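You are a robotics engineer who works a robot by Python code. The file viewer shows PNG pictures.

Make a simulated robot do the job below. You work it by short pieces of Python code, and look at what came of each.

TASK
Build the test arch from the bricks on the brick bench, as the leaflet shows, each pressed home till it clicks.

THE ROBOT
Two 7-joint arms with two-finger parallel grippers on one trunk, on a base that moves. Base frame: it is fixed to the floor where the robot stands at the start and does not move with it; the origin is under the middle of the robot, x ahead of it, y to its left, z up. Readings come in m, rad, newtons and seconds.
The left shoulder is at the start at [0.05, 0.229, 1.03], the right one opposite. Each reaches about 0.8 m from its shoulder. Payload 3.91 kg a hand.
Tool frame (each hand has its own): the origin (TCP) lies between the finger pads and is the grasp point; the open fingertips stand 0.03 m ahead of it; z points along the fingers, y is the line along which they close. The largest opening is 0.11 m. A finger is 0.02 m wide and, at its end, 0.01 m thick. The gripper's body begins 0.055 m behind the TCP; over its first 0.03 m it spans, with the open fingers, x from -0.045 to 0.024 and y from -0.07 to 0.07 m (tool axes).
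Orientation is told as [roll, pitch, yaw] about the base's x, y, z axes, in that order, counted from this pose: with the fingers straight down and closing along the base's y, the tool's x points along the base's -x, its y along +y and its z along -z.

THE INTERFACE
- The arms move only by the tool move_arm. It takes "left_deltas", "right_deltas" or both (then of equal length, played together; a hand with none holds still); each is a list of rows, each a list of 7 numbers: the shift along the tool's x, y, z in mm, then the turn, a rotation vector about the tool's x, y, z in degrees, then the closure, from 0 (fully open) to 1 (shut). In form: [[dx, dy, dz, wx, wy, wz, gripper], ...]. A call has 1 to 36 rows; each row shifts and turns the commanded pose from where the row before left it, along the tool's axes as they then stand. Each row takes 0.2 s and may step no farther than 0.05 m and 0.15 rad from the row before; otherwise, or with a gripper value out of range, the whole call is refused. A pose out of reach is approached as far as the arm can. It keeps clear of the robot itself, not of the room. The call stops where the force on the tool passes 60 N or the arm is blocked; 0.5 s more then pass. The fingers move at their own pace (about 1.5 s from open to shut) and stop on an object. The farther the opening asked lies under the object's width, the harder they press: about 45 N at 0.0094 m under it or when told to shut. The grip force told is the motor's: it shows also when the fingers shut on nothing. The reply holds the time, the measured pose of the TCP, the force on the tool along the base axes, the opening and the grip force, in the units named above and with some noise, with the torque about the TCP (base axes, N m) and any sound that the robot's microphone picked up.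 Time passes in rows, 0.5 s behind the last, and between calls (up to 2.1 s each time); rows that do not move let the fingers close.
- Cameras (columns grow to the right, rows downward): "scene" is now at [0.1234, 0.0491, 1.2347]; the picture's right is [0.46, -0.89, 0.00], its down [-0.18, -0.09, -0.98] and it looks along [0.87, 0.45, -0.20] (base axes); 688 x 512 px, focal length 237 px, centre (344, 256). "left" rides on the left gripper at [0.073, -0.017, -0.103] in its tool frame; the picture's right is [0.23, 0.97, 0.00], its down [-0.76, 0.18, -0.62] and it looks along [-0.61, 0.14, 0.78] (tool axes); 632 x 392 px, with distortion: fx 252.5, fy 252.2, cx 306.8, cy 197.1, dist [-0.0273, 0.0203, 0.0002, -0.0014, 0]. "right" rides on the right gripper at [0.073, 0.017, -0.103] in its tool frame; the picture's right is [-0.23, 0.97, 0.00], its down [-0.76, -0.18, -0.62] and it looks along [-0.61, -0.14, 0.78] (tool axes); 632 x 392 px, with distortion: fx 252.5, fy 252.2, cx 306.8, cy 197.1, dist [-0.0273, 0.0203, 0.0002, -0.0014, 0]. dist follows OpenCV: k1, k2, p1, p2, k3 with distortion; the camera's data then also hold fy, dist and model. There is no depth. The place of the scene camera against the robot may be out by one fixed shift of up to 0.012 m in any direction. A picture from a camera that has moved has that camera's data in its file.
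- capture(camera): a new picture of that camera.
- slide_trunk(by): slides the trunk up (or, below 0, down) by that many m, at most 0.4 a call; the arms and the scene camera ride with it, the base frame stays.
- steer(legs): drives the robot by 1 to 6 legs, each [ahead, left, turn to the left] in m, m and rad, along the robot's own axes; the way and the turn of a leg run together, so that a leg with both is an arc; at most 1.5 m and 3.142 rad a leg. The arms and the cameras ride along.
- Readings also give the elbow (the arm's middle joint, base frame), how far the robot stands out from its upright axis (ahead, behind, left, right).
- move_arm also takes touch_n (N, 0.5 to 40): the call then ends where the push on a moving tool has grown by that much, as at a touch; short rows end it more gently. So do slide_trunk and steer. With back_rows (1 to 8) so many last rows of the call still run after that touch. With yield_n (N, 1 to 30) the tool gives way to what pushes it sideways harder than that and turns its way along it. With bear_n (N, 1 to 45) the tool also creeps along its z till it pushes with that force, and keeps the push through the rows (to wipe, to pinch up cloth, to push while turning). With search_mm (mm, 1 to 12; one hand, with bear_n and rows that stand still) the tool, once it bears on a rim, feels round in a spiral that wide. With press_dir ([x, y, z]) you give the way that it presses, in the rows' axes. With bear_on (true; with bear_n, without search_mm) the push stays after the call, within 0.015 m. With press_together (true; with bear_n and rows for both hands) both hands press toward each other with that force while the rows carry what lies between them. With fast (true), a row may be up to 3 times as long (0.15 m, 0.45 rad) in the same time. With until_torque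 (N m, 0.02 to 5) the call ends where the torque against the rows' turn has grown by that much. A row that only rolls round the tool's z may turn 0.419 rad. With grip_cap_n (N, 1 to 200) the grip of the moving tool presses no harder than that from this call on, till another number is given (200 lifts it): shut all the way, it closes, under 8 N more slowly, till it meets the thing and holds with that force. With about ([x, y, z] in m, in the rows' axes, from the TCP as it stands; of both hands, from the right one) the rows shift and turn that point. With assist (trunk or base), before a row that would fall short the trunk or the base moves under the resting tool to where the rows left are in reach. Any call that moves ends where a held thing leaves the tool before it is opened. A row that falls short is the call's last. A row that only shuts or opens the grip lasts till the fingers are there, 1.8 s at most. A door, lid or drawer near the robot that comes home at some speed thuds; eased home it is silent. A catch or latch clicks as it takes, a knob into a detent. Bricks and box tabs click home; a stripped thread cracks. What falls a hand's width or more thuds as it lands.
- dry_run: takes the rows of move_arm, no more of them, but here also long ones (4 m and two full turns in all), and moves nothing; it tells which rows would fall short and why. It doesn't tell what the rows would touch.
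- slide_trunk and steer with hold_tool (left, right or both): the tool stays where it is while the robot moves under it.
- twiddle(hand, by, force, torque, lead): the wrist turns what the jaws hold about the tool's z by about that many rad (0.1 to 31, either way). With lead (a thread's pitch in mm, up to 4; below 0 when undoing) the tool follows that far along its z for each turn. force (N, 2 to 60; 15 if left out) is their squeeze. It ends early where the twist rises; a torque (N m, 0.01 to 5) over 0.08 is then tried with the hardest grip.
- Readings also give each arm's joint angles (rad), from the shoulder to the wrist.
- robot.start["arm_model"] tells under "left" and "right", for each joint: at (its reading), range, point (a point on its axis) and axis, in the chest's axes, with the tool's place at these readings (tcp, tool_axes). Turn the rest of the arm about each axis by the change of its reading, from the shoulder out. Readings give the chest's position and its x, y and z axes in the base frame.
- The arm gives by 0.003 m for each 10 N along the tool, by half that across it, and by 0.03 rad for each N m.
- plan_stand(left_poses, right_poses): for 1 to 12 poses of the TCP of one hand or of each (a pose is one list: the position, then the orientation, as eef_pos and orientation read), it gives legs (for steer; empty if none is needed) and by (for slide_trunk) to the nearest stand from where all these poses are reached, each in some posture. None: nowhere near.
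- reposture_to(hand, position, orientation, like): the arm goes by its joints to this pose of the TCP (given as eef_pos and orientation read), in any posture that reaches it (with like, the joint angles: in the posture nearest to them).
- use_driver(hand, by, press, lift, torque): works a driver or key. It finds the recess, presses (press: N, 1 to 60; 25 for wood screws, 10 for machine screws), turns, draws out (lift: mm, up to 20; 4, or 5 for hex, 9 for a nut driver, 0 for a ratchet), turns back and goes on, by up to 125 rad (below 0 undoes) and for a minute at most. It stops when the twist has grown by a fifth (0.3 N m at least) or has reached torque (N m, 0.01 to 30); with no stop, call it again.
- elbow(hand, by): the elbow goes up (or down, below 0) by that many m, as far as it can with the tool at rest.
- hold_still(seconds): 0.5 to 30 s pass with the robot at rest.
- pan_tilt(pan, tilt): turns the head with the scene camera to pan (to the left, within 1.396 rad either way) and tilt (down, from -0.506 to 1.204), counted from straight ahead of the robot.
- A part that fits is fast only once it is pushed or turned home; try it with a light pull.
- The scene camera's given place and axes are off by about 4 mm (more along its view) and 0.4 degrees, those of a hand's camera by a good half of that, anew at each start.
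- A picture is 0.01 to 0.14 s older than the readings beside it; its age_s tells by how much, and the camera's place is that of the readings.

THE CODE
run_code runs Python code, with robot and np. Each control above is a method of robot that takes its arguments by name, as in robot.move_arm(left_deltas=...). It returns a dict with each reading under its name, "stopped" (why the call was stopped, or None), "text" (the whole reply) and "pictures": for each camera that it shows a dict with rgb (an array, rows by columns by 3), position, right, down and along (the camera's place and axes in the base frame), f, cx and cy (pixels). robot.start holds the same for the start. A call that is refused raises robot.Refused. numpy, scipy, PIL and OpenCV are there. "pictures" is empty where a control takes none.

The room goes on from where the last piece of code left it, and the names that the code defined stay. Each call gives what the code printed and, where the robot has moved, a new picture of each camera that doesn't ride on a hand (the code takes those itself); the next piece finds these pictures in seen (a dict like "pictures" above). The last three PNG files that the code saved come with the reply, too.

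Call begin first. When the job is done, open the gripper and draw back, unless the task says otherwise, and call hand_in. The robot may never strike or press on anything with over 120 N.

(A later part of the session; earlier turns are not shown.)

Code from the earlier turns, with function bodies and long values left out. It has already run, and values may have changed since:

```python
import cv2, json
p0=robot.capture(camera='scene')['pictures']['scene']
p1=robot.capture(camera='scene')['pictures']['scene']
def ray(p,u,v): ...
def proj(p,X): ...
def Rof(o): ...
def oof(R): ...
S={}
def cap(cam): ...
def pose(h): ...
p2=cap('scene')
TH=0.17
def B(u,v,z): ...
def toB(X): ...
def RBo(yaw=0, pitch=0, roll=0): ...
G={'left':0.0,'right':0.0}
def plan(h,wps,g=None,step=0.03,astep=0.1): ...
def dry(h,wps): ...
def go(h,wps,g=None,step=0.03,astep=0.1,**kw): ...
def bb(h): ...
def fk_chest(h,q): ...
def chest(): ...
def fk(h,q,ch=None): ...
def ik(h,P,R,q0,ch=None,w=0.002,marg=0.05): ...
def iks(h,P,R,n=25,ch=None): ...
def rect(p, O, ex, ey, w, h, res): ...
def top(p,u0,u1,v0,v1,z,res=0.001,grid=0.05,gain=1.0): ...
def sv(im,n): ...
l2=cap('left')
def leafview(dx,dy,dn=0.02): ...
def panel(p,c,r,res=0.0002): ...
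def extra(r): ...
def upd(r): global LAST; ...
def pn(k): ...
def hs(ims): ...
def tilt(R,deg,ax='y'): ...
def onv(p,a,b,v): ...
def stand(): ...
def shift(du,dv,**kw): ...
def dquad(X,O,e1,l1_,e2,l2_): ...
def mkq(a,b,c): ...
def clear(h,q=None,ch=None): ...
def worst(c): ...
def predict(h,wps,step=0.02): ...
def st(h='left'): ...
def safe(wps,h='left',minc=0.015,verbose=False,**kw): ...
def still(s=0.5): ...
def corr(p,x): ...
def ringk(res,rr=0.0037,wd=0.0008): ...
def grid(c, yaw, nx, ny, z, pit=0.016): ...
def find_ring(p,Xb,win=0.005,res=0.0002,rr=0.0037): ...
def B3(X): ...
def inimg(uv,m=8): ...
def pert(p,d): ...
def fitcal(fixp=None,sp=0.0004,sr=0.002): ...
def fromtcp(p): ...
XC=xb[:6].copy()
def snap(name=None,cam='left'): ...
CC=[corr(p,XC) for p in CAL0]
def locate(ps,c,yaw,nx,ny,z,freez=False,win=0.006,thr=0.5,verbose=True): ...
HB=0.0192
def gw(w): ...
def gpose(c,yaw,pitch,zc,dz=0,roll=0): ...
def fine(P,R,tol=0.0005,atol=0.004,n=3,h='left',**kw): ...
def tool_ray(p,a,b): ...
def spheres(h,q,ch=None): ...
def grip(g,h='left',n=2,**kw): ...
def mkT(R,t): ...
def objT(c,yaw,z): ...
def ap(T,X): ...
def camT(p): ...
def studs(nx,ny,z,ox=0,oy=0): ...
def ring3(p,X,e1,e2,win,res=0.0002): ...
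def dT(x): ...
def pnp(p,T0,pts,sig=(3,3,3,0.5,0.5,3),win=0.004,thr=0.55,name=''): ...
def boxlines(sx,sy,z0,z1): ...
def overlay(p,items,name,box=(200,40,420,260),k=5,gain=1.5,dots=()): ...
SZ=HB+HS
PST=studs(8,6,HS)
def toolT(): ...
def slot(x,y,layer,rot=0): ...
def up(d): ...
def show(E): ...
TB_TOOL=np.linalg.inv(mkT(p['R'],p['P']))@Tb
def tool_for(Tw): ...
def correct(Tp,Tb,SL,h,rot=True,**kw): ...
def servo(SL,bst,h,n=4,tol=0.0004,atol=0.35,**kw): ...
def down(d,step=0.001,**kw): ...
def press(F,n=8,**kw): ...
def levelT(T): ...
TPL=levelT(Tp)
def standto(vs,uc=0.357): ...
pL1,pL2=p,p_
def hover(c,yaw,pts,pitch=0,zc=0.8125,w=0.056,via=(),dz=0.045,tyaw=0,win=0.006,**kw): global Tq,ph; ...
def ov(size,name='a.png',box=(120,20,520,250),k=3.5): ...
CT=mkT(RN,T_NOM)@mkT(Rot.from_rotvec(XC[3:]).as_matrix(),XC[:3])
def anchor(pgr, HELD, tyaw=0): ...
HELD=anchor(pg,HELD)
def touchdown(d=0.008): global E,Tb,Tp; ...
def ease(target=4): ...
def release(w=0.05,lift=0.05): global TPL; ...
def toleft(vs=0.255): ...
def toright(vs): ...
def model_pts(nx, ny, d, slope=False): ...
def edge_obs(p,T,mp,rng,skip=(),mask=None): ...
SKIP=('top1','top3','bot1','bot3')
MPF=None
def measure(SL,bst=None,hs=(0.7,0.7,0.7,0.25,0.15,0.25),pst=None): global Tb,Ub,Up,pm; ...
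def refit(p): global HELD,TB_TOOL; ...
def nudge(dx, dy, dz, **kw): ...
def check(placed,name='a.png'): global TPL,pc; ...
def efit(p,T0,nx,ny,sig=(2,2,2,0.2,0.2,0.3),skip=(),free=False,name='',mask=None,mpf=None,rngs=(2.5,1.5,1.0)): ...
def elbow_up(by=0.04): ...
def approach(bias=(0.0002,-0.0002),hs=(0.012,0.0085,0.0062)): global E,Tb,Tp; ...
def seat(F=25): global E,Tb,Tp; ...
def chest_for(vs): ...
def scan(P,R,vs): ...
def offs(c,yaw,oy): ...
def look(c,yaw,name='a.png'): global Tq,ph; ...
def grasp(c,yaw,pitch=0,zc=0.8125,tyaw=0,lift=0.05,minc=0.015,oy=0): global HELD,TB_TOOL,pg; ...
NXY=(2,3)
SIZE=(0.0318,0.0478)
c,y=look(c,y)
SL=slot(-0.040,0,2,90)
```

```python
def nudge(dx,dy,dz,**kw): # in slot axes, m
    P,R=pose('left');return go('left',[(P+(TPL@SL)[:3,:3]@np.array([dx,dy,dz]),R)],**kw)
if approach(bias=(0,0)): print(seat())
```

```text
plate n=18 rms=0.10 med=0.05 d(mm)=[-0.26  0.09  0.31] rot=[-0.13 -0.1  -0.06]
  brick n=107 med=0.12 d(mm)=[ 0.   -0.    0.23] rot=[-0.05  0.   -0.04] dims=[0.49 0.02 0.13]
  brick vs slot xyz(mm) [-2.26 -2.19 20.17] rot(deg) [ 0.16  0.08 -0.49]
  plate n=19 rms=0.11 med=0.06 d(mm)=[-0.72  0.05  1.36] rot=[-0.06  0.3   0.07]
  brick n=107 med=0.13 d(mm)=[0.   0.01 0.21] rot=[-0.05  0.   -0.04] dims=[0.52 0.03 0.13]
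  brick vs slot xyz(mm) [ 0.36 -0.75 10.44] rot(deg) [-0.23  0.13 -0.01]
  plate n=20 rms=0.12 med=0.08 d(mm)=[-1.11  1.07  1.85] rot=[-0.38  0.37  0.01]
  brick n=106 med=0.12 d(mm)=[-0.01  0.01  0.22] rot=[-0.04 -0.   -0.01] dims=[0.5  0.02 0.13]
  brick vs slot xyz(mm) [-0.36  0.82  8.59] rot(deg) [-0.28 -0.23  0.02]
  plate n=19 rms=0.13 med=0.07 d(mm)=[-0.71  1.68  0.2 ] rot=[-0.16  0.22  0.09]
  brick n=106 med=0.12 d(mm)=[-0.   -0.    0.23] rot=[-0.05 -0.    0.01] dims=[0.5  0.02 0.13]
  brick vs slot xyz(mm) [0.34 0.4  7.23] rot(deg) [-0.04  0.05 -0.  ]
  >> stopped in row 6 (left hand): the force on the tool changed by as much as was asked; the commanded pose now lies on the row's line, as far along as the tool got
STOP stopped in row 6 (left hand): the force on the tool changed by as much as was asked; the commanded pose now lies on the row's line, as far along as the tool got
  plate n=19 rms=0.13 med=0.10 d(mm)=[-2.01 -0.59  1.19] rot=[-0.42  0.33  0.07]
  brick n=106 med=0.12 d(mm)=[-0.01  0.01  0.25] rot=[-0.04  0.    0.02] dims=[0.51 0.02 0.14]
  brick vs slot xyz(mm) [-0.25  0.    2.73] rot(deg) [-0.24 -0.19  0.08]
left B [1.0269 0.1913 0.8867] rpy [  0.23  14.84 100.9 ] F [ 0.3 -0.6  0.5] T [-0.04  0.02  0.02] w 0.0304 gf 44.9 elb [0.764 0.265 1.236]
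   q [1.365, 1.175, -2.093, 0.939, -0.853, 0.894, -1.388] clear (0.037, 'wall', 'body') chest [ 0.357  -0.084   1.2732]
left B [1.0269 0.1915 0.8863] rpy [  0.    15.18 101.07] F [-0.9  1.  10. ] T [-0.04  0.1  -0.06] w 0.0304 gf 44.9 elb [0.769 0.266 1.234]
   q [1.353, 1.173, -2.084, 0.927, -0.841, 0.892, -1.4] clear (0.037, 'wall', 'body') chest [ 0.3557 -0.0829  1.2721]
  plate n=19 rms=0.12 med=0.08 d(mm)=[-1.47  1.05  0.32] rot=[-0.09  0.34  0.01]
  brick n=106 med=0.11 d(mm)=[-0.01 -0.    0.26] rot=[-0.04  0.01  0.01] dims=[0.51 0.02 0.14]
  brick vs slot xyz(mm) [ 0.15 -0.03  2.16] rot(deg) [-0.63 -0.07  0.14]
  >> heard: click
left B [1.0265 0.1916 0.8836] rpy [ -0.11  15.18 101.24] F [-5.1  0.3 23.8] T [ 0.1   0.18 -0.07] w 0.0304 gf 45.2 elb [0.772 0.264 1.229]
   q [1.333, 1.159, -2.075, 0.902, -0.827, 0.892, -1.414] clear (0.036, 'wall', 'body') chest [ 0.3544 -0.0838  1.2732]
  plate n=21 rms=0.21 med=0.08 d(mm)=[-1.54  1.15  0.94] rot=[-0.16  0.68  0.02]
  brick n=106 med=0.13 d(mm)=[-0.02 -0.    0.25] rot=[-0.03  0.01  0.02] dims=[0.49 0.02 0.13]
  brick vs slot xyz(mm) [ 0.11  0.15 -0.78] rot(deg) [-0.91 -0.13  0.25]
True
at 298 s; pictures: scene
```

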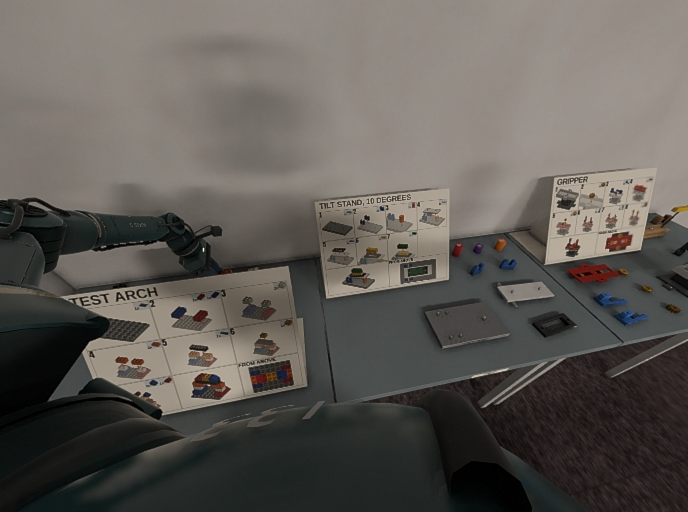

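```python
release()
check([('orange',SL,(2,3))],'c.png')
PREF=np.vstack([PST,studs(2,4,SZ,-0.048),studs(2,4,SZ,0.048),studs(3,2,SZ+2*HB,-0.040),studs(2,2,SZ+HB,0.048)])
toleft(0.26)
c,y=np.array([0.947,0.418]),62
safe([(B(0.96,0.42,1.10),RBo(yaw=40)),(B(0.95,0.42,0.98),RBo(yaw=62)),gpose(offs(c,y,-0.008),y,0,0.8125,0.04)],g=gw(0.056),verbose=True,astep=0.13)
c,y=look(c,y)
```

```text
F [-5.   1.4 23.9] pos [1.0265 0.1915 0.8836]
  F [ 1.4 -0.3 10.4] pos [1.0266 0.1915 0.8836]
  F [ 1.5 -0.3  5.1] pos [1.0261 0.1915 0.8836]
left B [1.0242 0.1919 0.9297] rpy [  0.06  15.01 101.01] F [ 0.1  0.5 -0.3] T [ 0.03 -0.01  0.01] w 0.0503 gf 0.0 elb [0.755 0.287 1.256]
   q [1.503, 1.267, -2.084, 1.065, -0.997, 0.967, -1.279] clear (0.037, 'wall', 'body') chest [ 0.3584 -0.0834  1.2731]
  plate n=19 rms=0.13 med=0.06 d(mm)=[-1.28  1.34  0.08] rot=[ 0.05 -0.03 -0.03]
  orange n=126 med=0.14 d(mm)=[ 0.11 -0.4  -0.05] rot=[-0.21  0.2   0.11] dims=[-0.19  0.01  0.03]
  plate now [1.038  0.1374 0.8075] 10.828385629071562
left B [0.9588 0.1979 1.1508] rpy [-0.   -0.46 10.03] F [-1.   0.4 -0.1] T [-0.01  0.02 -0.02] w 0.0503 gf 0.1 elb [0.698 0.34  1.281]
   q [1.936, 1.52, -1.742, 1.566, -1.56, 1.759, -2.4] clear (0.111, 'wall', 'body') chest [ 0.3584 -0.0834  1.273 ]
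chest [ 0.3584 -0.0834  1.273 ] heading -30.0 Lshoulder [0.5162 0.0898 1.273 ] out [0.434, 0.295, 0.603, 0.596]
None
chest [0.3556 0.0857 1.2729] heading -30.0 Lshoulder [0.5135 0.2589 1.2731] out [0.435, 0.295, 0.603, 0.597]
left B [0.9575 0.368  1.1496] rpy [ 0.06 -0.34 10.08] F [-0.9  0.1 -0.4] T [-0.02 -0.01 -0.01] w 0.0503 gf 0.1 elb [0.696 0.511 1.284]
   q [1.936, 1.518, -1.742, 1.562, -1.559, 1.761, -2.398] clear (0.111, 'lwall', 'upper') chest [0.3556 0.0857 1.2729]
  -> [0.96 0.42 1.1 ] worst (0.095, 'wall', 'body') ikerr 0.0 q [ 1.87  1.6  -1.81  1.49 -1.58  1.63 -2.03] elb [0.678 0.523 1.272]
  -> [0.95 0.42 0.98] worst (0.07, 'leaf', 'cam') ikerr 0.0 q [ 1.69  1.58 -2.02  1.48 -1.54  1.24 -1.63] elb [0.683 0.519 1.267]
  -> [0.943 0.411 0.877] worst (0.054, 'leaf', 'fore') ikerr 0.0 q [ 1.46  1.41 -2.16  1.36 -1.42  0.89 -1.64] elb [0.721 0.489 1.255]
 every row is in reach
left B [0.9443 0.4103 0.8793] rpy [-0.11  0.06 62.05] F [ 0.1 -0.7 -0.8] T [ 0.01  0.02 -0.02] w 0.0563 gf 0.1 elb [0.723 0.489 1.254]
   q [1.41, 1.408, -2.1, 1.351, -1.424, 0.894, -1.637] clear (0.055, 'leaf', 'fore') chest [0.3548 0.0869 1.2741]
  loose n=156 med=0.11 d(mm)=[ 0.38  0.92 -1.34] rot=[-0.07  0.02 -0.48] dims=[-0.04 -0.01  0.04]
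  brick at [0.9478 0.4186 0.8007] 61.52
at 313 s; pictures: scene, c.png, a.png
```

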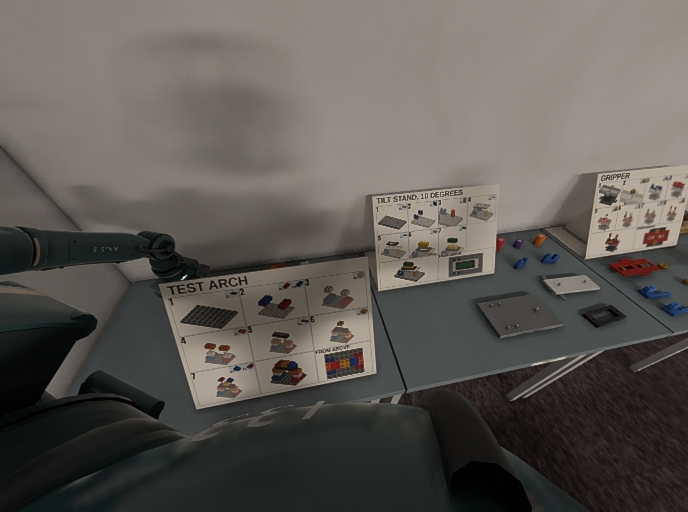

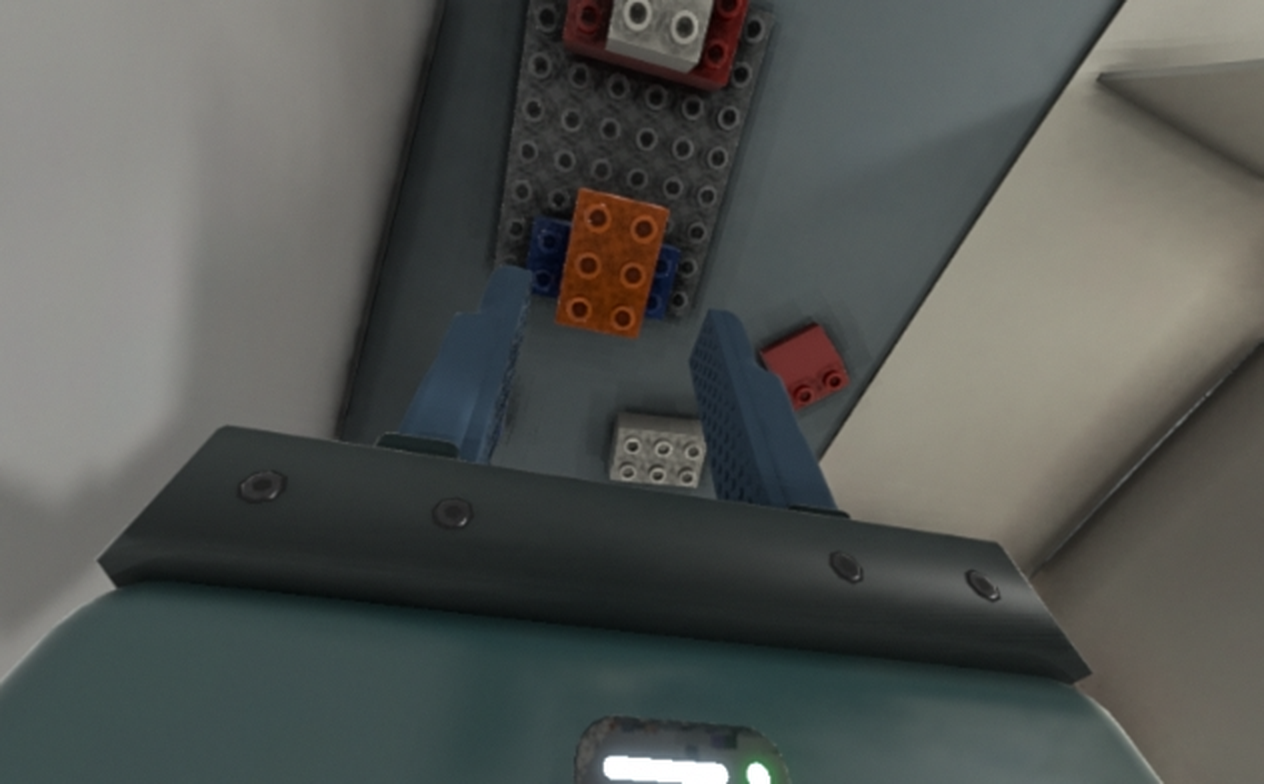

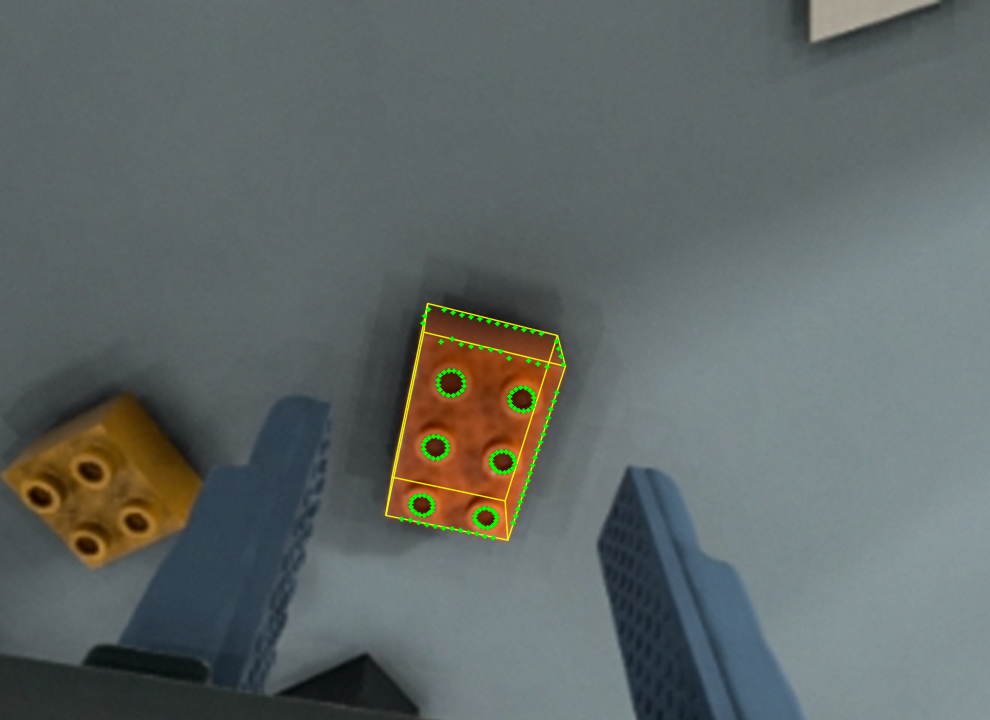

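```python
A=[];b=[]
for p,pts in [(p0,[(513/2,5/2),(560/2,360/2)]),(p1,[(513/2,5/2),(576/2,460/2)]),(p2,[(443/2,5/2),(538/2,400/2)]),(pL1,[(703/2,485/2)]),(CC[1],[(1150/2,578/2),(1250/2,678/2)]),(corr(l2,XC),[(895/2,400/2)])]:
    for a_,b_ in pts:
        o,d=ray(p,a_,b_);o=toB(o)[:2];d=toB(d)[:2];d/=np.linalg.norm(d);n=np.array([-d[1],d[0]]);A.append(n);b.append(n@o)
A=np.array(A);b=np.array(b);xy=np.linalg.lstsq(A,b,rcond=None)[0];print(xy,A@xy-b)
```

```text
[1.1064 0.6798] [ 0.0007 -0.0026  0.0009  0.0031  0.0039  0.0033 -0.0067 -0.     -0.0003 -0.0025]
at 313 s; pictures: none, as the robot has not moved
```

```python
Pr=np.array([0.4146,0.022,1.1091]);Rr=Rof([0,0.001,0.001])
for nm,(a_,b_) in {'gTL':(922,185),'gTR':(1255,175),'gBL':(916,245),'gBR':(1217,250),'railL':(912,252),'railR':(1216,258),'railL2':(903,292),'railR2':(1192,305),'slideR':(1243,285),'wristL':(1085,100),'wristR':(1218,80)}.items():
    o,d=ray(p0,a_/2,b_/2);o=Rr.T@(o-Pr);d=Rr.T@d
    print(nm,o+d*(0.02-o[0])/d[0],o+d*(-0.02-o[0])/d[0])
ps=cap('scene');uv=proj(ps,pose('left')[0])[0];print(uv)
sv(cv2.resize(p0['rgb'][0:260,420:688],None,fx=4,fy=4,interpolation=cv2.INTER_CUBIC),'a.png')
```

```text
gTL [ 0.02    0.0582 -0.1033] [-0.02    0.0627 -0.1053]
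gTR [ 0.02   -0.0511 -0.1035] [-0.02   -0.0623 -0.1055]
gBL [ 0.02    0.0552 -0.0799] [-0.02    0.0593 -0.0786]
gBR [ 0.02   -0.0511 -0.0802] [-0.02   -0.0624 -0.0789]
railL [ 0.02    0.0563 -0.077 ] [-0.02    0.0605 -0.0752]
railR [ 0.02   -0.052  -0.0775] [-0.02   -0.0634 -0.0758]
railL2 [ 0.02    0.0564 -0.0596] [-0.02    0.0607 -0.0553]
railR2 [ 0.02   -0.052  -0.0609] [-0.02   -0.0634 -0.0568]
slideR [ 0.02   -0.0636 -0.0688] [-0.02   -0.0766 -0.0658]
wristL [ 0.02    0.0072 -0.1284] [-0.02    0.0044 -0.1341]
wristR [ 0.02   -0.0293 -0.1308] [-0.02   -0.0374 -0.1368]
[190.8775 299.5083]
at 313 s; pictures: a.png
```

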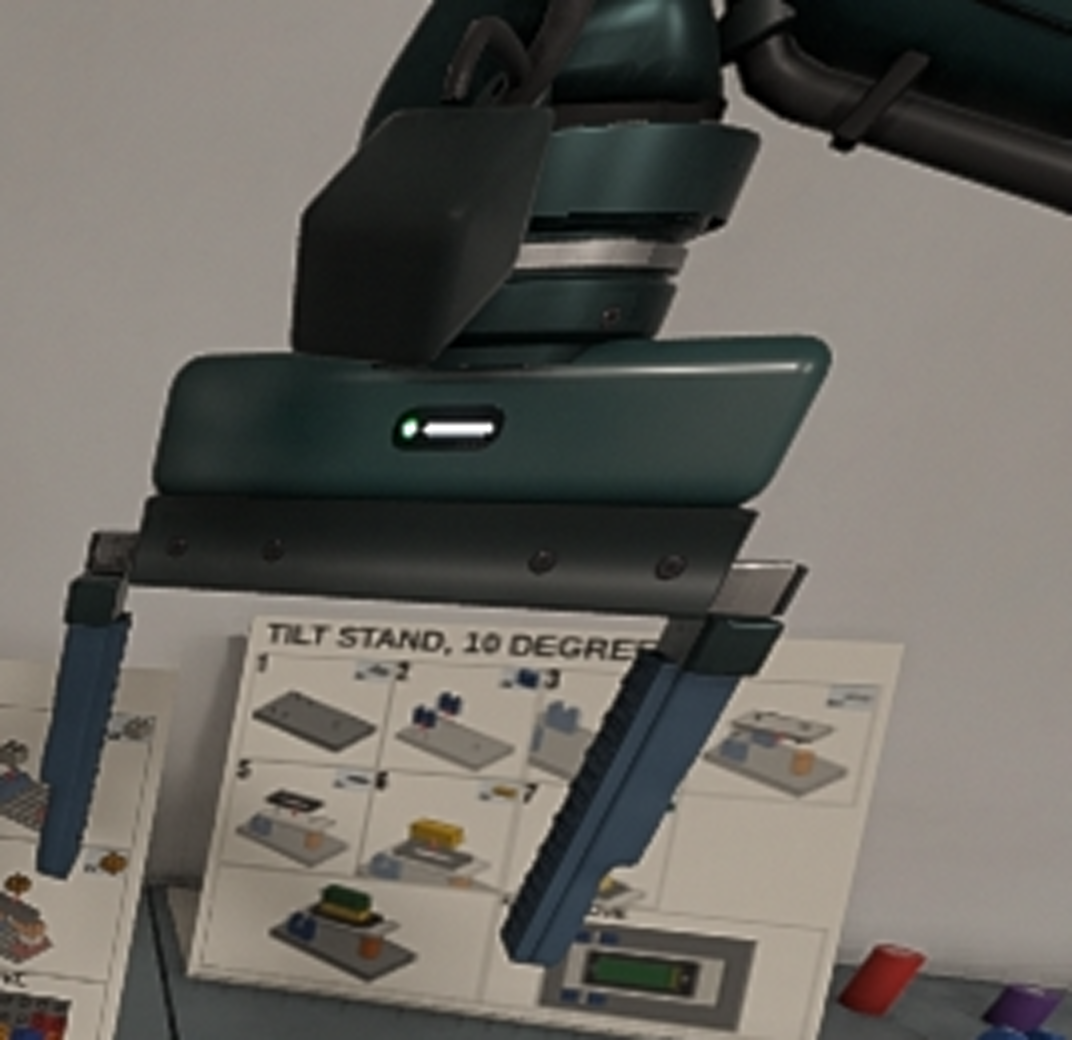

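```python
def spheres(h,q,ch=None):
    P,R,pts=fk(h,q,ch);sh,el,wr=pts[1],pts[3],pts[5];out=[]
    for t in np.linspace(0.2,1,7): out.append((sh+(el-sh)*t,0.06,'upper'))
    for t in np.linspace(0,1,14): out.append((el+(wr-el)*t,0.055-0.01*t,'fore'))
    for z in(-0.16,-0.13): out.append((P+R@[0,0,z],0.04,'wrist'))
    for y in(-0.047,-0.024,0,0.024,0.047):
        for x in(-0.035,-0.01,0.014):
            for z in(-0.063,-0.082,-0.10): out.append((P+R@[x,y,z],0.012,'body'))
    out.append((P+R@[0.08,-0.017 if h=='left' else 0.017,-0.112],0.033,'cam'))
    w=max(S[h+'_gripper_width'],0.11*(1-G[h]))/2+0.007
    for y in(-w,w):
        for z in(-0.06,-0.04,-0.01,0.02): out.append((P+R@[0,y,z],0.013,'finger'))
    return toB(np.array([o[0] for o in out])),np.array([o[1] for o in out]),[o[2] for o in out]
grasp(c,y,oy=0.008)
safe([(B(0.96,0.42,1.0),RBo(yaw=62)),(B(0.96,0.33,1.14),RBo(yaw=62)),(B(0.95,0.30,1.14),RBo(yaw=170)),(B(0.96,0.28,1.14),RBo(yaw=280))],astep=0.14,verbose=True)
standto(0.10)
SL=slot(0.040,0,2,-90)
safe([tool_for(up(0.12)@TPL@SL),tool_for(up(0.02)@TPL@SL)],verbose=True,minc=0.005);still()
Tp,Tb,E=measure(SL)
ov(SIZE,box=(140,0,500,230))
```

```text
left B [0.9532 0.427  0.8385] rpy [-0.17  0.11 61.48] F [0.3 0.2 0.2] T [-0.   -0.01  0.02] w 0.0563 gf 0.1 elb [0.742 0.469 1.235]
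   q [1.262, 1.304, -2.098, 1.168, -1.262, 0.785, -1.785] clear (0.05, 'leaf', 'fore') chest [0.355  0.0869 1.2741]
  fine err [-0.7  0.4 -1.4] [-0.21 -0.02 -0.1 ] 2
  before n=156 med=0.10 d(mm)=[ 0.07 -0.86 -0.57] rot=[-0.17  0.02  0.07] dims=[-0.11 -0.08  0.1 ]
left B [0.9512 0.4259 0.8366] rpy [-0.11  0.17 61.42] F [ 0.5 -0.2 -0.2] T [-0.02 -0.01  0.  ] w 0.0301 gf 44.7 elb [0.738 0.471 1.236]
   q [1.262, 1.307, -2.098, 1.176, -1.271, 0.784, -1.777] clear (0.049, 'leaf', 'fore') chest [0.3549 0.0869 1.2741]
  gripped n=135 med=0.15 d(mm)=[-0.03 -0.27  0.34] rot=[-0.1  -0.01  0.1 ] dims=[ 0.16 -0.01  0.07]
  anchor change deg [-0.38  0.1   0.14]
  kinematic depth 34.399999999999984 vision 36.093449930965484
left B [0.9489 0.427  0.8873] rpy [-0.11  0.17 61.42] F [-0.3 -0.1 -0.2] T [ 0.04 -0.03 -0.01] w 0.0301 gf 45.3 elb [0.716 0.494 1.256]
   q [1.389, 1.429, -2.051, 1.318, -1.407, 0.927, -1.705] clear (0.067, 'leaf', 'fore') chest [0.3549 0.0869 1.2741]
  refit n=137 med=0.17 d(mm)=[ 0.01  0.01 -0.13] rot=[-0.02 -0.    0.03] dims=[0.2  0.09 0.08]
  in tool [ 8.5041 -0.3256 36.2465]
  -> [0.96 0.42 1.  ] worst (0.074, 'leaf', 'cam') ikerr 0.0 q [ 1.61  1.56 -1.88  1.45 -1.54  1.3  -1.65] elb [0.687 0.518 1.269]
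  -> [0.96 0.33 1.14] worst (0.089, 'leaf', 'body') ikerr 0.0 q [ 1.83  1.45 -1.68  1.59 -1.54  1.71 -1.4 ] elb [0.714 0.497 1.286]
  -> [0.95 0.3  1.14] worst (0.06, 'wall', 'cam') ikerr 0.0 q [ 1.83  1.42 -1.69  1.65 -1.52  1.7   0.59] elb [0.721 0.49  1.289]
  -> [0.96 0.28 1.14] worst (0.061, 'wall', 'cam') ikerr 0.0 q [ 1.83  1.35 -1.7   1.61 -1.51  1.69  2.53] elb [0.735 0.476 1.294]
 every row is in reach
left B [0.9613 0.2786 1.1384] rpy [  0.29   0.11 -79.93] F [ 0.   0.  -0.8] T [-0.   -0.01  0.  ] w 0.0301 gf 44.9 elb [0.737 0.474 1.295]
   q [1.857, 1.344, -1.733, 1.607, -1.506, 1.686, 2.534] clear (0.099, 'wall', 'body') chest [0.3551 0.0871 1.2719]
chest [0.3551 0.0871 1.2719] heading -30.0 Lshoulder [0.5129 0.2603 1.2719] out [0.488, 0.295, 0.582, 0.596]
None
chest [ 0.3572 -0.0725  1.2707] heading -30.1 Lshoulder [0.5154 0.1005 1.2708] out [0.488, 0.295, 0.582, 0.597]
left B [0.9638 0.1192 1.137 ] rpy [  0.11   0.17 -79.93] F [-0.1  0.2 -0.2] T [ 0.01 -0.01 -0.01] w 0.0301 gf 45.2 elb [0.742 0.317 1.294]
   q [1.857, 1.344, -1.733, 1.606, -1.506, 1.686, 2.534] clear (0.096, 'wall', 'body') chest [ 0.3572 -0.0725  1.2707]
  -> [1.047 0.09  1.002] worst (0.013, 'wall', 'body') ikerr 0.0 q [ 1.55  1.04 -1.82  1.12 -1.47  1.33  2.35] elb [0.795 0.236 1.262]
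  -> [1.047 0.09  0.902] worst (0.013, 'wall', 'body') ikerr 0.0 q [ 1.33  0.93 -1.83  0.94 -1.42  1.13  2.28] elb [0.802 0.208 1.219]
 every row is in reach
left B [1.0464 0.0894 0.9041] rpy [ -0.11   0.23 -79.41] F [ 0.7 -0.   1. ] T [ 0.01 -0.03 -0.01] w 0.0301 gf 45.0 elb [0.802 0.209 1.225]
   q [1.36, 0.929, -1.874, 0.948, -1.391, 1.117, 2.279] clear (0.013, 'wall', 'body') chest [ 0.3573 -0.0725  1.2707]
  plate n=19 rms=0.18 med=0.08 d(mm)=[ 0.48 -1.98  1.34] rot=[-0.16  0.1  -0.05]
  brick n=135 med=0.13 d(mm)=[ 0.14 -0.24  0.2 ] rot=[-0.38 -0.02  0.1 ] dims=[0.03 0.09 0.09]
  brick vs slot xyz(mm) [-1.   -1.16 22.31] rot(deg) [-0.26  0.03 -0.11]
at 335 s; pictures: scene, b.png, a.png
```

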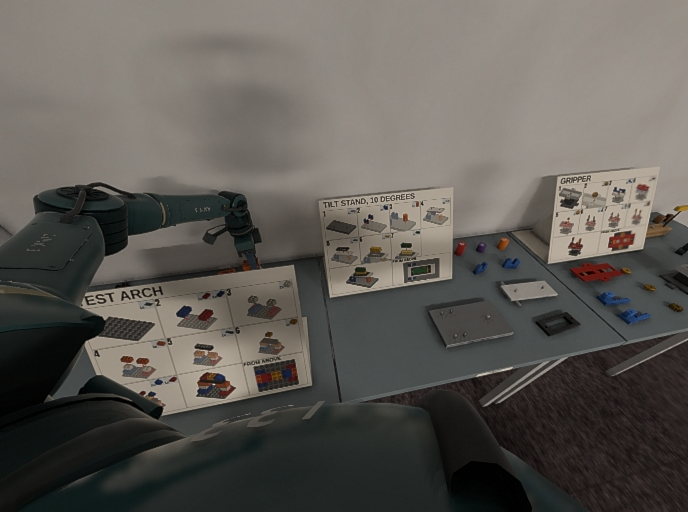

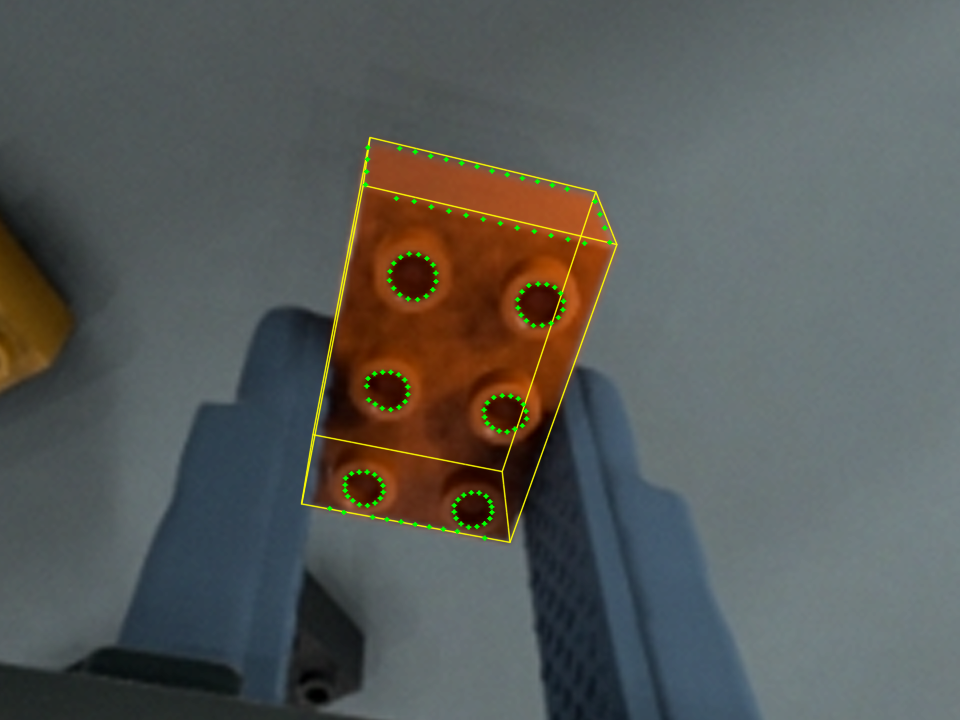

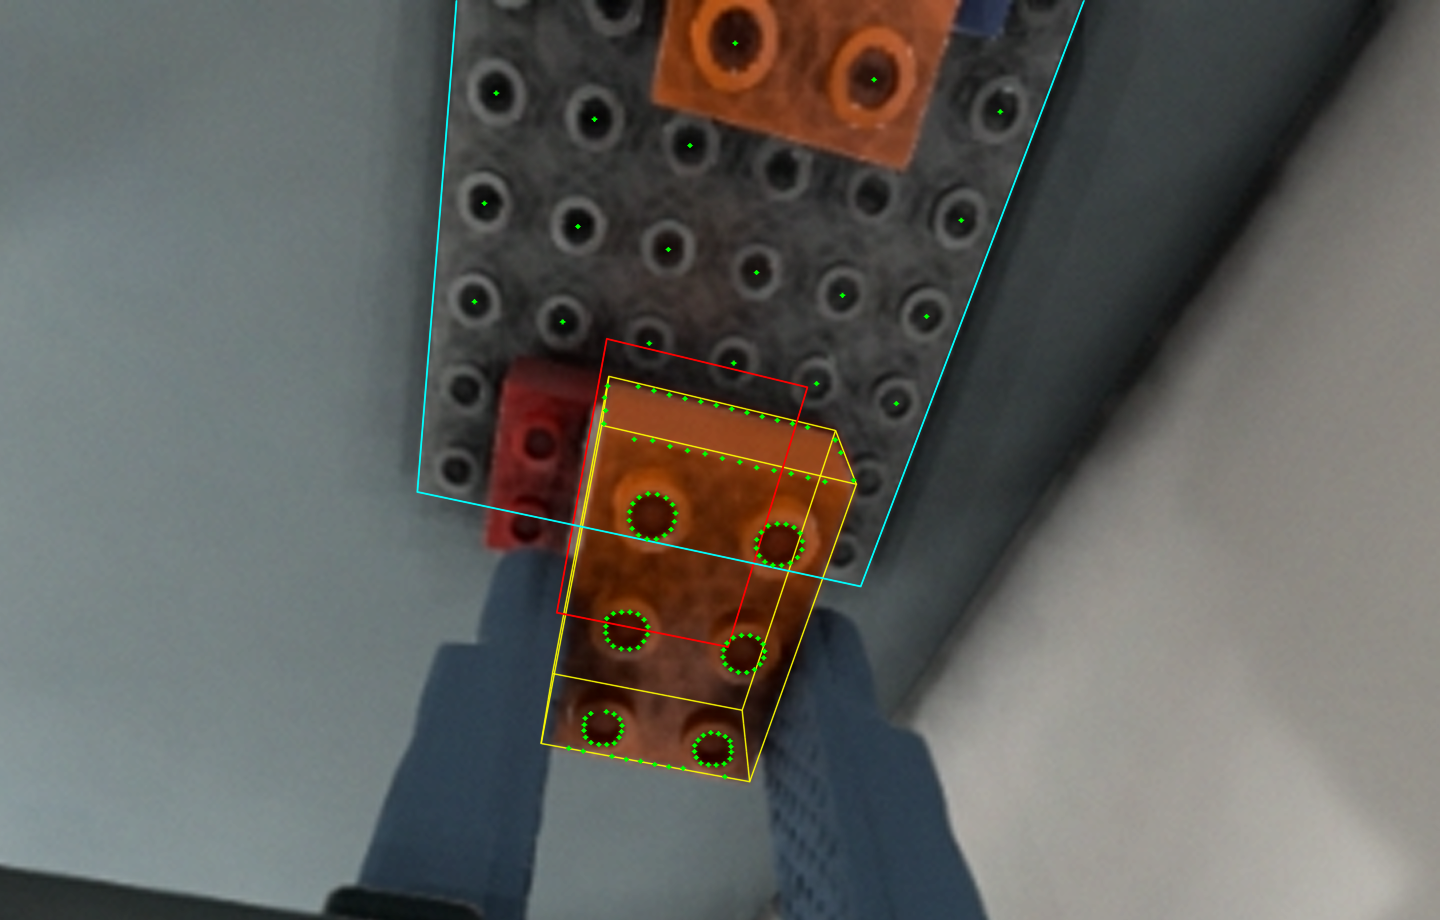

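```python
if approach(bias=(0,0)): print(seat())
```

```text
plate n=17 rms=0.15 med=0.07 d(mm)=[ 0.5  -1.98  1.42] rot=[-0.25  0.06 -0.07]
  brick n=136 med=0.12 d(mm)=[ 0.13 -0.25  0.19] rot=[-0.39 -0.01  0.09] dims=[0.04 0.09 0.09]
  brick vs slot xyz(mm) [-0.98 -1.   22.31] rot(deg) [-0.3   0.14 -0.1 ]
  plate n=17 rms=0.12 med=0.06 d(mm)=[-0.53 -2.15  2.04] rot=[-0.31  0.13 -0.05]
  brick n=136 med=0.14 d(mm)=[ 0.12 -0.26  0.21] rot=[-0.41 -0.    0.09] dims=[0.02 0.09 0.09]
  brick vs slot xyz(mm) [-0.6  -0.51 12.19] rot(deg) [ 0.11 -0.04  0.47]
  plate n=16 rms=0.20 med=0.07 d(mm)=[ 0.57 -3.73  1.69] rot=[-0.27  0.15  0.03]
  brick n=135 med=0.13 d(mm)=[ 0.12 -0.24  0.2 ] rot=[-0.41 -0.    0.09] dims=[0.03 0.08 0.1 ]
  brick vs slot xyz(mm) [ 0.48 -0.04  7.5 ] rot(deg) [ 0.19 -0.08  0.43]
  plate n=14 rms=0.12 med=0.05 d(mm)=[ 0.79 -1.89  1.2 ] rot=[-0.3   0.25 -0.11]
  brick n=136 med=0.13 d(mm)=[ 0.13 -0.26  0.23] rot=[-0.4  -0.    0.09] dims=[0.07 0.08 0.09]
  brick vs slot xyz(mm) [ 0.41 -0.08  6.07] rot(deg) [ 0.19 -0.08  0.42]
  >> stopped in row 5 (left hand): the force on the tool changed by as much as was asked; the commanded pose now lies on the row's line, as far along as the tool got
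STOP stopped in row 5 (left hand): the force on the tool changed by as much as was asked; the commanded pose now lies on the row's line, as far along as the tool got
  plate n=14 rms=0.09 med=0.04 d(mm)=[-0.24 -3.22  0.89] rot=[-0.25  0.34 -0.01]
  brick n=135 med=0.14 d(mm)=[ 0.12 -0.25  0.21] rot=[-0.4   0.    0.09] dims=[0.04 0.08 0.09]
  brick vs slot xyz(mm) [-0.73  0.2   4.11] rot(deg) [ 0.26 -0.08  0.43]
left B [1.0468 0.0886 0.8864] rpy [ -0.23  -0.17 -78.9 ] F [-0.6  0.2  0.5] T [-0.01  0.05  0.02] w 0.0301 gf 44.8 elb [0.805 0.202 1.21 ]
   q [1.312, 0.899, -1.862, 0.894, -1.37, 1.089, 2.258] clear (0.013, 'wall', 'body') chest [ 0.3573 -0.0725  1.2707]
left B [1.0469 0.0886 0.8863] rpy [ -0.23  -0.06 -78.84] F [-2.8  1.1 11.4] T [0.15 0.11 0.02] w 0.0301 gf 44.8 elb [0.805 0.199 1.212]
   q [1.309, 0.892, -1.861, 0.88, -1.368, 1.093, 2.255] clear (0.013, 'wall', 'body') chest [ 0.3548 -0.071   1.271 ]
  plate n=15 rms=0.10 med=0.06 d(mm)=[ 0.79 -2.    1.99] rot=[-0.28  0.33 -0.12]
  brick n=135 med=0.14 d(mm)=[ 0.14 -0.25  0.22] rot=[-0.41 -0.    0.1 ] dims=[0.03 0.08 0.1 ]
  brick vs slot xyz(mm) [-0.76  0.19  4.06] rot(deg) [ 0.1  -0.05  0.52]
left B [1.0471 0.0884 0.8862] rpy [ -0.34   0.   -78.5 ] F [-5.   1.3 24.7] T [0.32 0.3  0.03] w 0.0301 gf 44.9 elb [0.802 0.196 1.209]
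   q [1.302, 0.881, -1.855, 0.86, -1.363, 1.096, 2.248] clear (0.013, 'wall', 'body') chest [ 0.3528 -0.0715  1.2717]
  plate n=14 rms=0.10 med=0.06 d(mm)=[ 0.57 -2.59  1.16] rot=[-0.26  0.26 -0.02]
  brick n=135 med=0.15 d(mm)=[ 0.14 -0.24  0.19] rot=[-0.45 -0.    0.1 ] dims=[0.04 0.08 0.1 ]
  brick vs slot xyz(mm) [-0.84  0.21  3.97] rot(deg) [-0.04 -0.08  0.71]
False
at 346 s; pictures: scene
```

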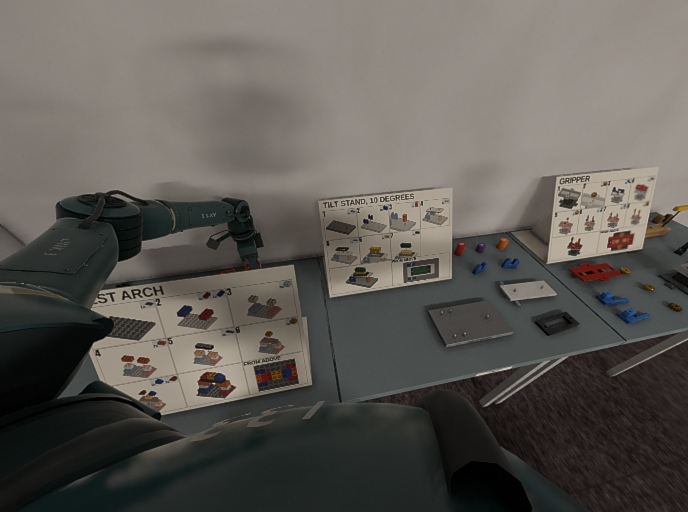

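```python
def retry(bias=(0,0),n=4):
    global Tp,Tb,E
    for i in range(n):
        ease();nudge(0,0,0.004);still();Tp,Tb,E=measure(SL)
        if E[2,3]<0.0055: nudge(0,0,0.002);still();Tp,Tb,E=measure(SL)
        SB=SL@mkT(np.eye(3),[bias[0]+0.3*(E[0,3]-bias[0]),bias[1]+0.3*(E[1,3]-bias[1]),0])
        correct(Tp,Tb,SB,0.0058,step=0.001);still();Tp,Tb,E=measure(SL)
        e=E[:2,3]-bias
        nudge(-0.5*e[0],-0.5*e[1],-0.008,step=0.001,touch_n=4);still();Tp,Tb,E=measure(SL)
        if np.abs(E[:2,3]-bias).max()<0.0005 or E[2,3]<0.0034: st();return True
    return False
def seat(F=25):
    global Tp,Tb,E
    r=press(10,n=5);Tp,Tb,E=measure(SL)
    if 'click' in r['text']: return True
    if E[2,3]<0.0036:
        r=press(F,n=9);Tp,Tb,E=measure(SL);return 'click' in r['text']
    print('not entered');return False
if retry(): print(seat())
```

```text
F [-4.7  1.6 24.3] pos [1.0472 0.0884 0.8862]
  F [2.1 0.7 9.9] pos [1.0467 0.0883 0.8864]
  F [ 0.8 -0.5  6.8] pos [1.0467 0.0883 0.8863]
  F [ 1.2 -1.1  5.1] pos [1.0466 0.0883 0.8864]
  plate n=15 rms=0.09 med=0.04 d(mm)=[ 1.26 -2.14  0.35] rot=[-0.24  0.14 -0.12]
  brick n=135 med=0.15 d(mm)=[ 0.12 -0.23  0.19] rot=[-0.43 -0.    0.1 ] dims=[0.02 0.08 0.1 ]
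  brick vs slot xyz(mm) [ 0.12 -0.34  4.16] rot(deg) [0.05 0.07 0.16]
  plate n=15 rms=0.10 med=0.07 d(mm)=[ 0.95 -2.25  1.12] rot=[-0.2   0.24  0.06]
  brick n=136 med=0.15 d(mm)=[ 0.12 -0.21  0.19] rot=[-0.39 -0.    0.1 ] dims=[0.01 0.09 0.09]
  brick vs slot xyz(mm) [-0.1  -0.31  7.01] rot(deg) [0.13 0.07 0.14]
  plate n=14 rms=0.09 med=0.05 d(mm)=[ 0.86 -2.9   0.34] rot=[-0.2   0.17 -0.09]
  brick n=136 med=0.15 d(mm)=[ 0.13 -0.25  0.26] rot=[-0.42 -0.01  0.1 ] dims=[0.03 0.09 0.1 ]
  brick vs slot xyz(mm) [ 0.03 -0.28  5.93] rot(deg) [0.05 0.06 0.14]
  >> stopped in row 7 (left hand): the force on the tool changed by as much as was asked; the commanded pose now lies on the row's line, as far along as the tool got
STOP stopped in row 7 (left hand): the force on the tool changed by as much as was asked; the commanded pose now lies on the row's line, as far along as the tool got
  plate n=14 rms=0.10 med=0.05 d(mm)=[-0.43 -1.98  1.1 ] rot=[-0.28  0.16 -0.06]
  brick n=136 med=0.15 d(mm)=[ 0.14 -0.25  0.22] rot=[-0.46 -0.01  0.12] dims=[0.04 0.08 0.09]
  brick vs slot xyz(mm) [ 0.24 -0.46  3.11] rot(deg) [0.   0.1  0.12]
left B [1.0462 0.0906 0.8855] rpy [ -0.11  -0.29 -79.3 ] F [-0.4 -0.1  0.4] T [0.04 0.   0.01] w 0.0301 gf 44.8 elb [0.803 0.2   1.212]
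   q [1.309, 0.904, -1.857, 0.902, -1.381, 1.086, 2.258] clear (0.015, 'wall', 'body') chest [ 0.3561 -0.0726  1.2717]
left B [1.0462 0.0905 0.8845] rpy [  0.06  -0.17 -79.18] F [-1.  -0.   8.3] T [0.04 0.07 0.01] w 0.0301 gf 44.7 elb [0.797 0.203 1.21 ]
   q [1.306, 0.901, -1.855, 0.895, -1.381, 1.082, 2.257] clear (0.013, 'wall', 'body') chest [ 0.3562 -0.0711  1.2714]
  plate n=14 rms=0.09 med=0.05 d(mm)=[ 0.66 -1.52  0.65] rot=[-0.21  0.16 -0.04]
  brick n=136 med=0.16 d(mm)=[ 0.13 -0.24  0.21] rot=[-0.46 -0.01  0.11] dims=[0.05 0.07 0.09]
  brick vs slot xyz(mm) [ 0.21 -0.42  2.51] rot(deg) [0.1  0.24 0.18]
  >> heard: click
left B [1.0456 0.089  0.8835] rpy [  0.11  -0.11 -79.07] F [-3.3  1.6 25. ] T [ 0.15  0.19 -0.07] w 0.0301 gf 44.7 elb [0.805 0.197 1.207]
   q [1.292, 0.887, -1.85, 0.869, -1.374, 1.08, 2.244] clear (0.015, 'wall', 'body') chest [ 0.3528 -0.0721  1.271 ]
  plate n=14 rms=0.12 med=0.05 d(mm)=[ 1.05 -1.47  0.24] rot=[-0.21  0.19 -0.02]
  brick n=136 med=0.15 d(mm)=[ 0.13 -0.23  0.15] rot=[-0.57 -0.01  0.12] dims=[0.02 0.08 0.09]
  brick vs slot xyz(mm) [ 0.22 -0.37 -0.18] rot(deg) [-0.14  0.29  0.18]
True
at 358 s; pictures: scene
```

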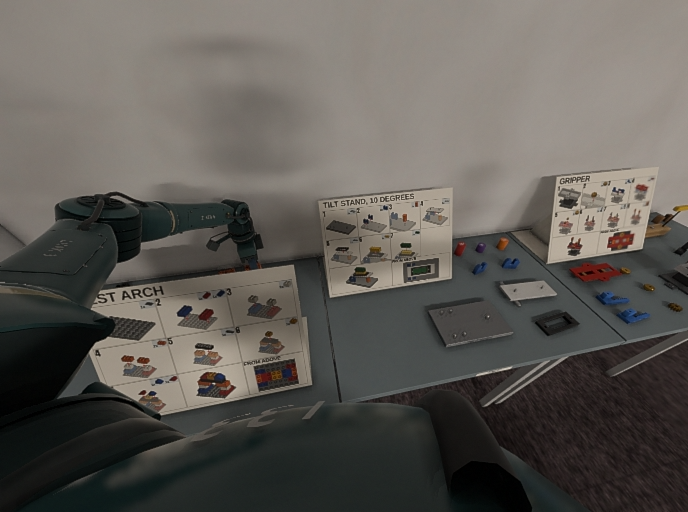

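```python
release()
PREF=np.vstack([PST,studs(2,4,SZ,-0.048),studs(2,4,SZ,0.048),studs(3,2,SZ+2*HB,-0.040),studs(3,2,SZ+2*HB,0.040)])
check([('orange',SL,(2,3))],'c.png')
P,R=pose('left')
safe([(B(1.02,0.10,1.0),R),(B(0.96,0.14,1.14),RBo(yaw=280)),(B(0.95,0.16,1.14),RBo(yaw=150)),(B(0.96,0.20,1.15),RBo(yaw=15))],astep=0.14)
standto(0.32)
NXY=(2,6);SIZE=(0.0318,0.0958)
c,y=np.array([1.041,0.519]),15
safe([(B(1.0,0.48,1.05),RBo(yaw=15,pitch=-10)),gpose(c,y,-10,0.813,0.04)],g=gw(0.056),verbose=True)
c,y=look(c,y)
```

```text
F [-3.2  1.4 23.9] pos [1.0456 0.089  0.8835]
  F [ 1.4 -0.2 11.3] pos [1.0467 0.09   0.8823]
  F [ 1.7 -0.3  5.8] pos [1.0462 0.0899 0.8823]
left B [1.0447 0.089  0.9282] rpy [ -0.06  -0.06 -79.18] F [-0.7  0.   0.1] T [ 0.04 -0.02 -0.01] w 0.0504 gf 0.0 elb [0.799 0.217 1.234]
   q [1.401, 0.974, -1.85, 1.019, -1.424, 1.164, 2.313] clear (0.015, 'wall', 'body') chest [ 0.3571 -0.0718  1.271 ]
  plate n=19 rms=0.24 med=0.08 d(mm)=[ 0.37 -1.35  1.42] rot=[-0.1   0.01 -0.08]
  orange n=156 med=0.09 d(mm)=[-0.02 -0.41  0.14] rot=[-0.46  0.06  0.07] dims=[0.03 0.02 0.05]
  plate now [1.0367 0.1367 0.8075] 10.752548906302934
left B [0.9595 0.2022 1.1492] rpy [-0.17 -0.06 14.73] F [-0.4 -0.4  1. ] T [ 0.02 -0.02  0.02] w 0.0504 gf 0.1 elb [0.706 0.345 1.283]
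   q [1.646, 1.504, -1.447, 1.564, -1.566, 1.766, -2.299] clear (0.107, 'wall', 'body') chest [ 0.3564 -0.0723  1.2757]
chest [ 0.3564 -0.0723  1.2757] heading -30.1 Lshoulder [0.5146 0.1006 1.2757] out [0.442, 0.295, 0.596, 0.596]
None
chest [0.3589 0.1487 1.2753] heading -30.4 Lshoulder [0.5178 0.321  1.2753] out [0.442, 0.295, 0.596, 0.596]
left B [0.9639 0.418  1.1483] rpy [-0.17 -0.06 14.73] F [0.2 1.  0.2] T [0.   0.   0.02] w 0.0504 gf 0.1 elb [0.711 0.568 1.284]
   q [1.646, 1.504, -1.447, 1.564, -1.566, 1.766, -2.293] clear (0.054, 'lwall', 'upper') chest [0.3589 0.1487 1.2753]
  -> [1.   0.48 1.05] worst (0.04, 'lwall', 'upper') ikerr 0.0 q [ 1.48  1.58 -1.6   1.49 -1.68  1.32 -2.42] elb [0.69  0.58  1.273]
  -> [1.037 0.518 0.878] worst (0.041, 'wall', 'body') ikerr 0.0 q [ 1.12  1.27 -1.76  0.93 -1.37  0.84 -2.7 ] elb [0.75  0.521 1.223]
 every row is in reach
left B [1.0344 0.5183 0.8795] rpy [  0.11 -10.14  15.01] F [0.7 0.3 0.5] T [-0.01  0.   -0.02] w 0.0565 gf 0.0 elb [0.749 0.525 1.222]
   q [1.094, 1.279, -1.721, 0.948, -1.395, 0.841, -2.693] clear (0.043, 'wall', 'body') chest [0.3588 0.1486 1.2753]
  loose n=266 med=0.18 d(mm)=[ 1.55  0.85 -0.25] rot=[-0.21 -0.08  0.69] dims=[ 0.52 -0.01 -0.04]
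  brick at [1.0422 0.5177 0.8018] 15.69
at 380 s; pictures: scene, c.png, a.png
```

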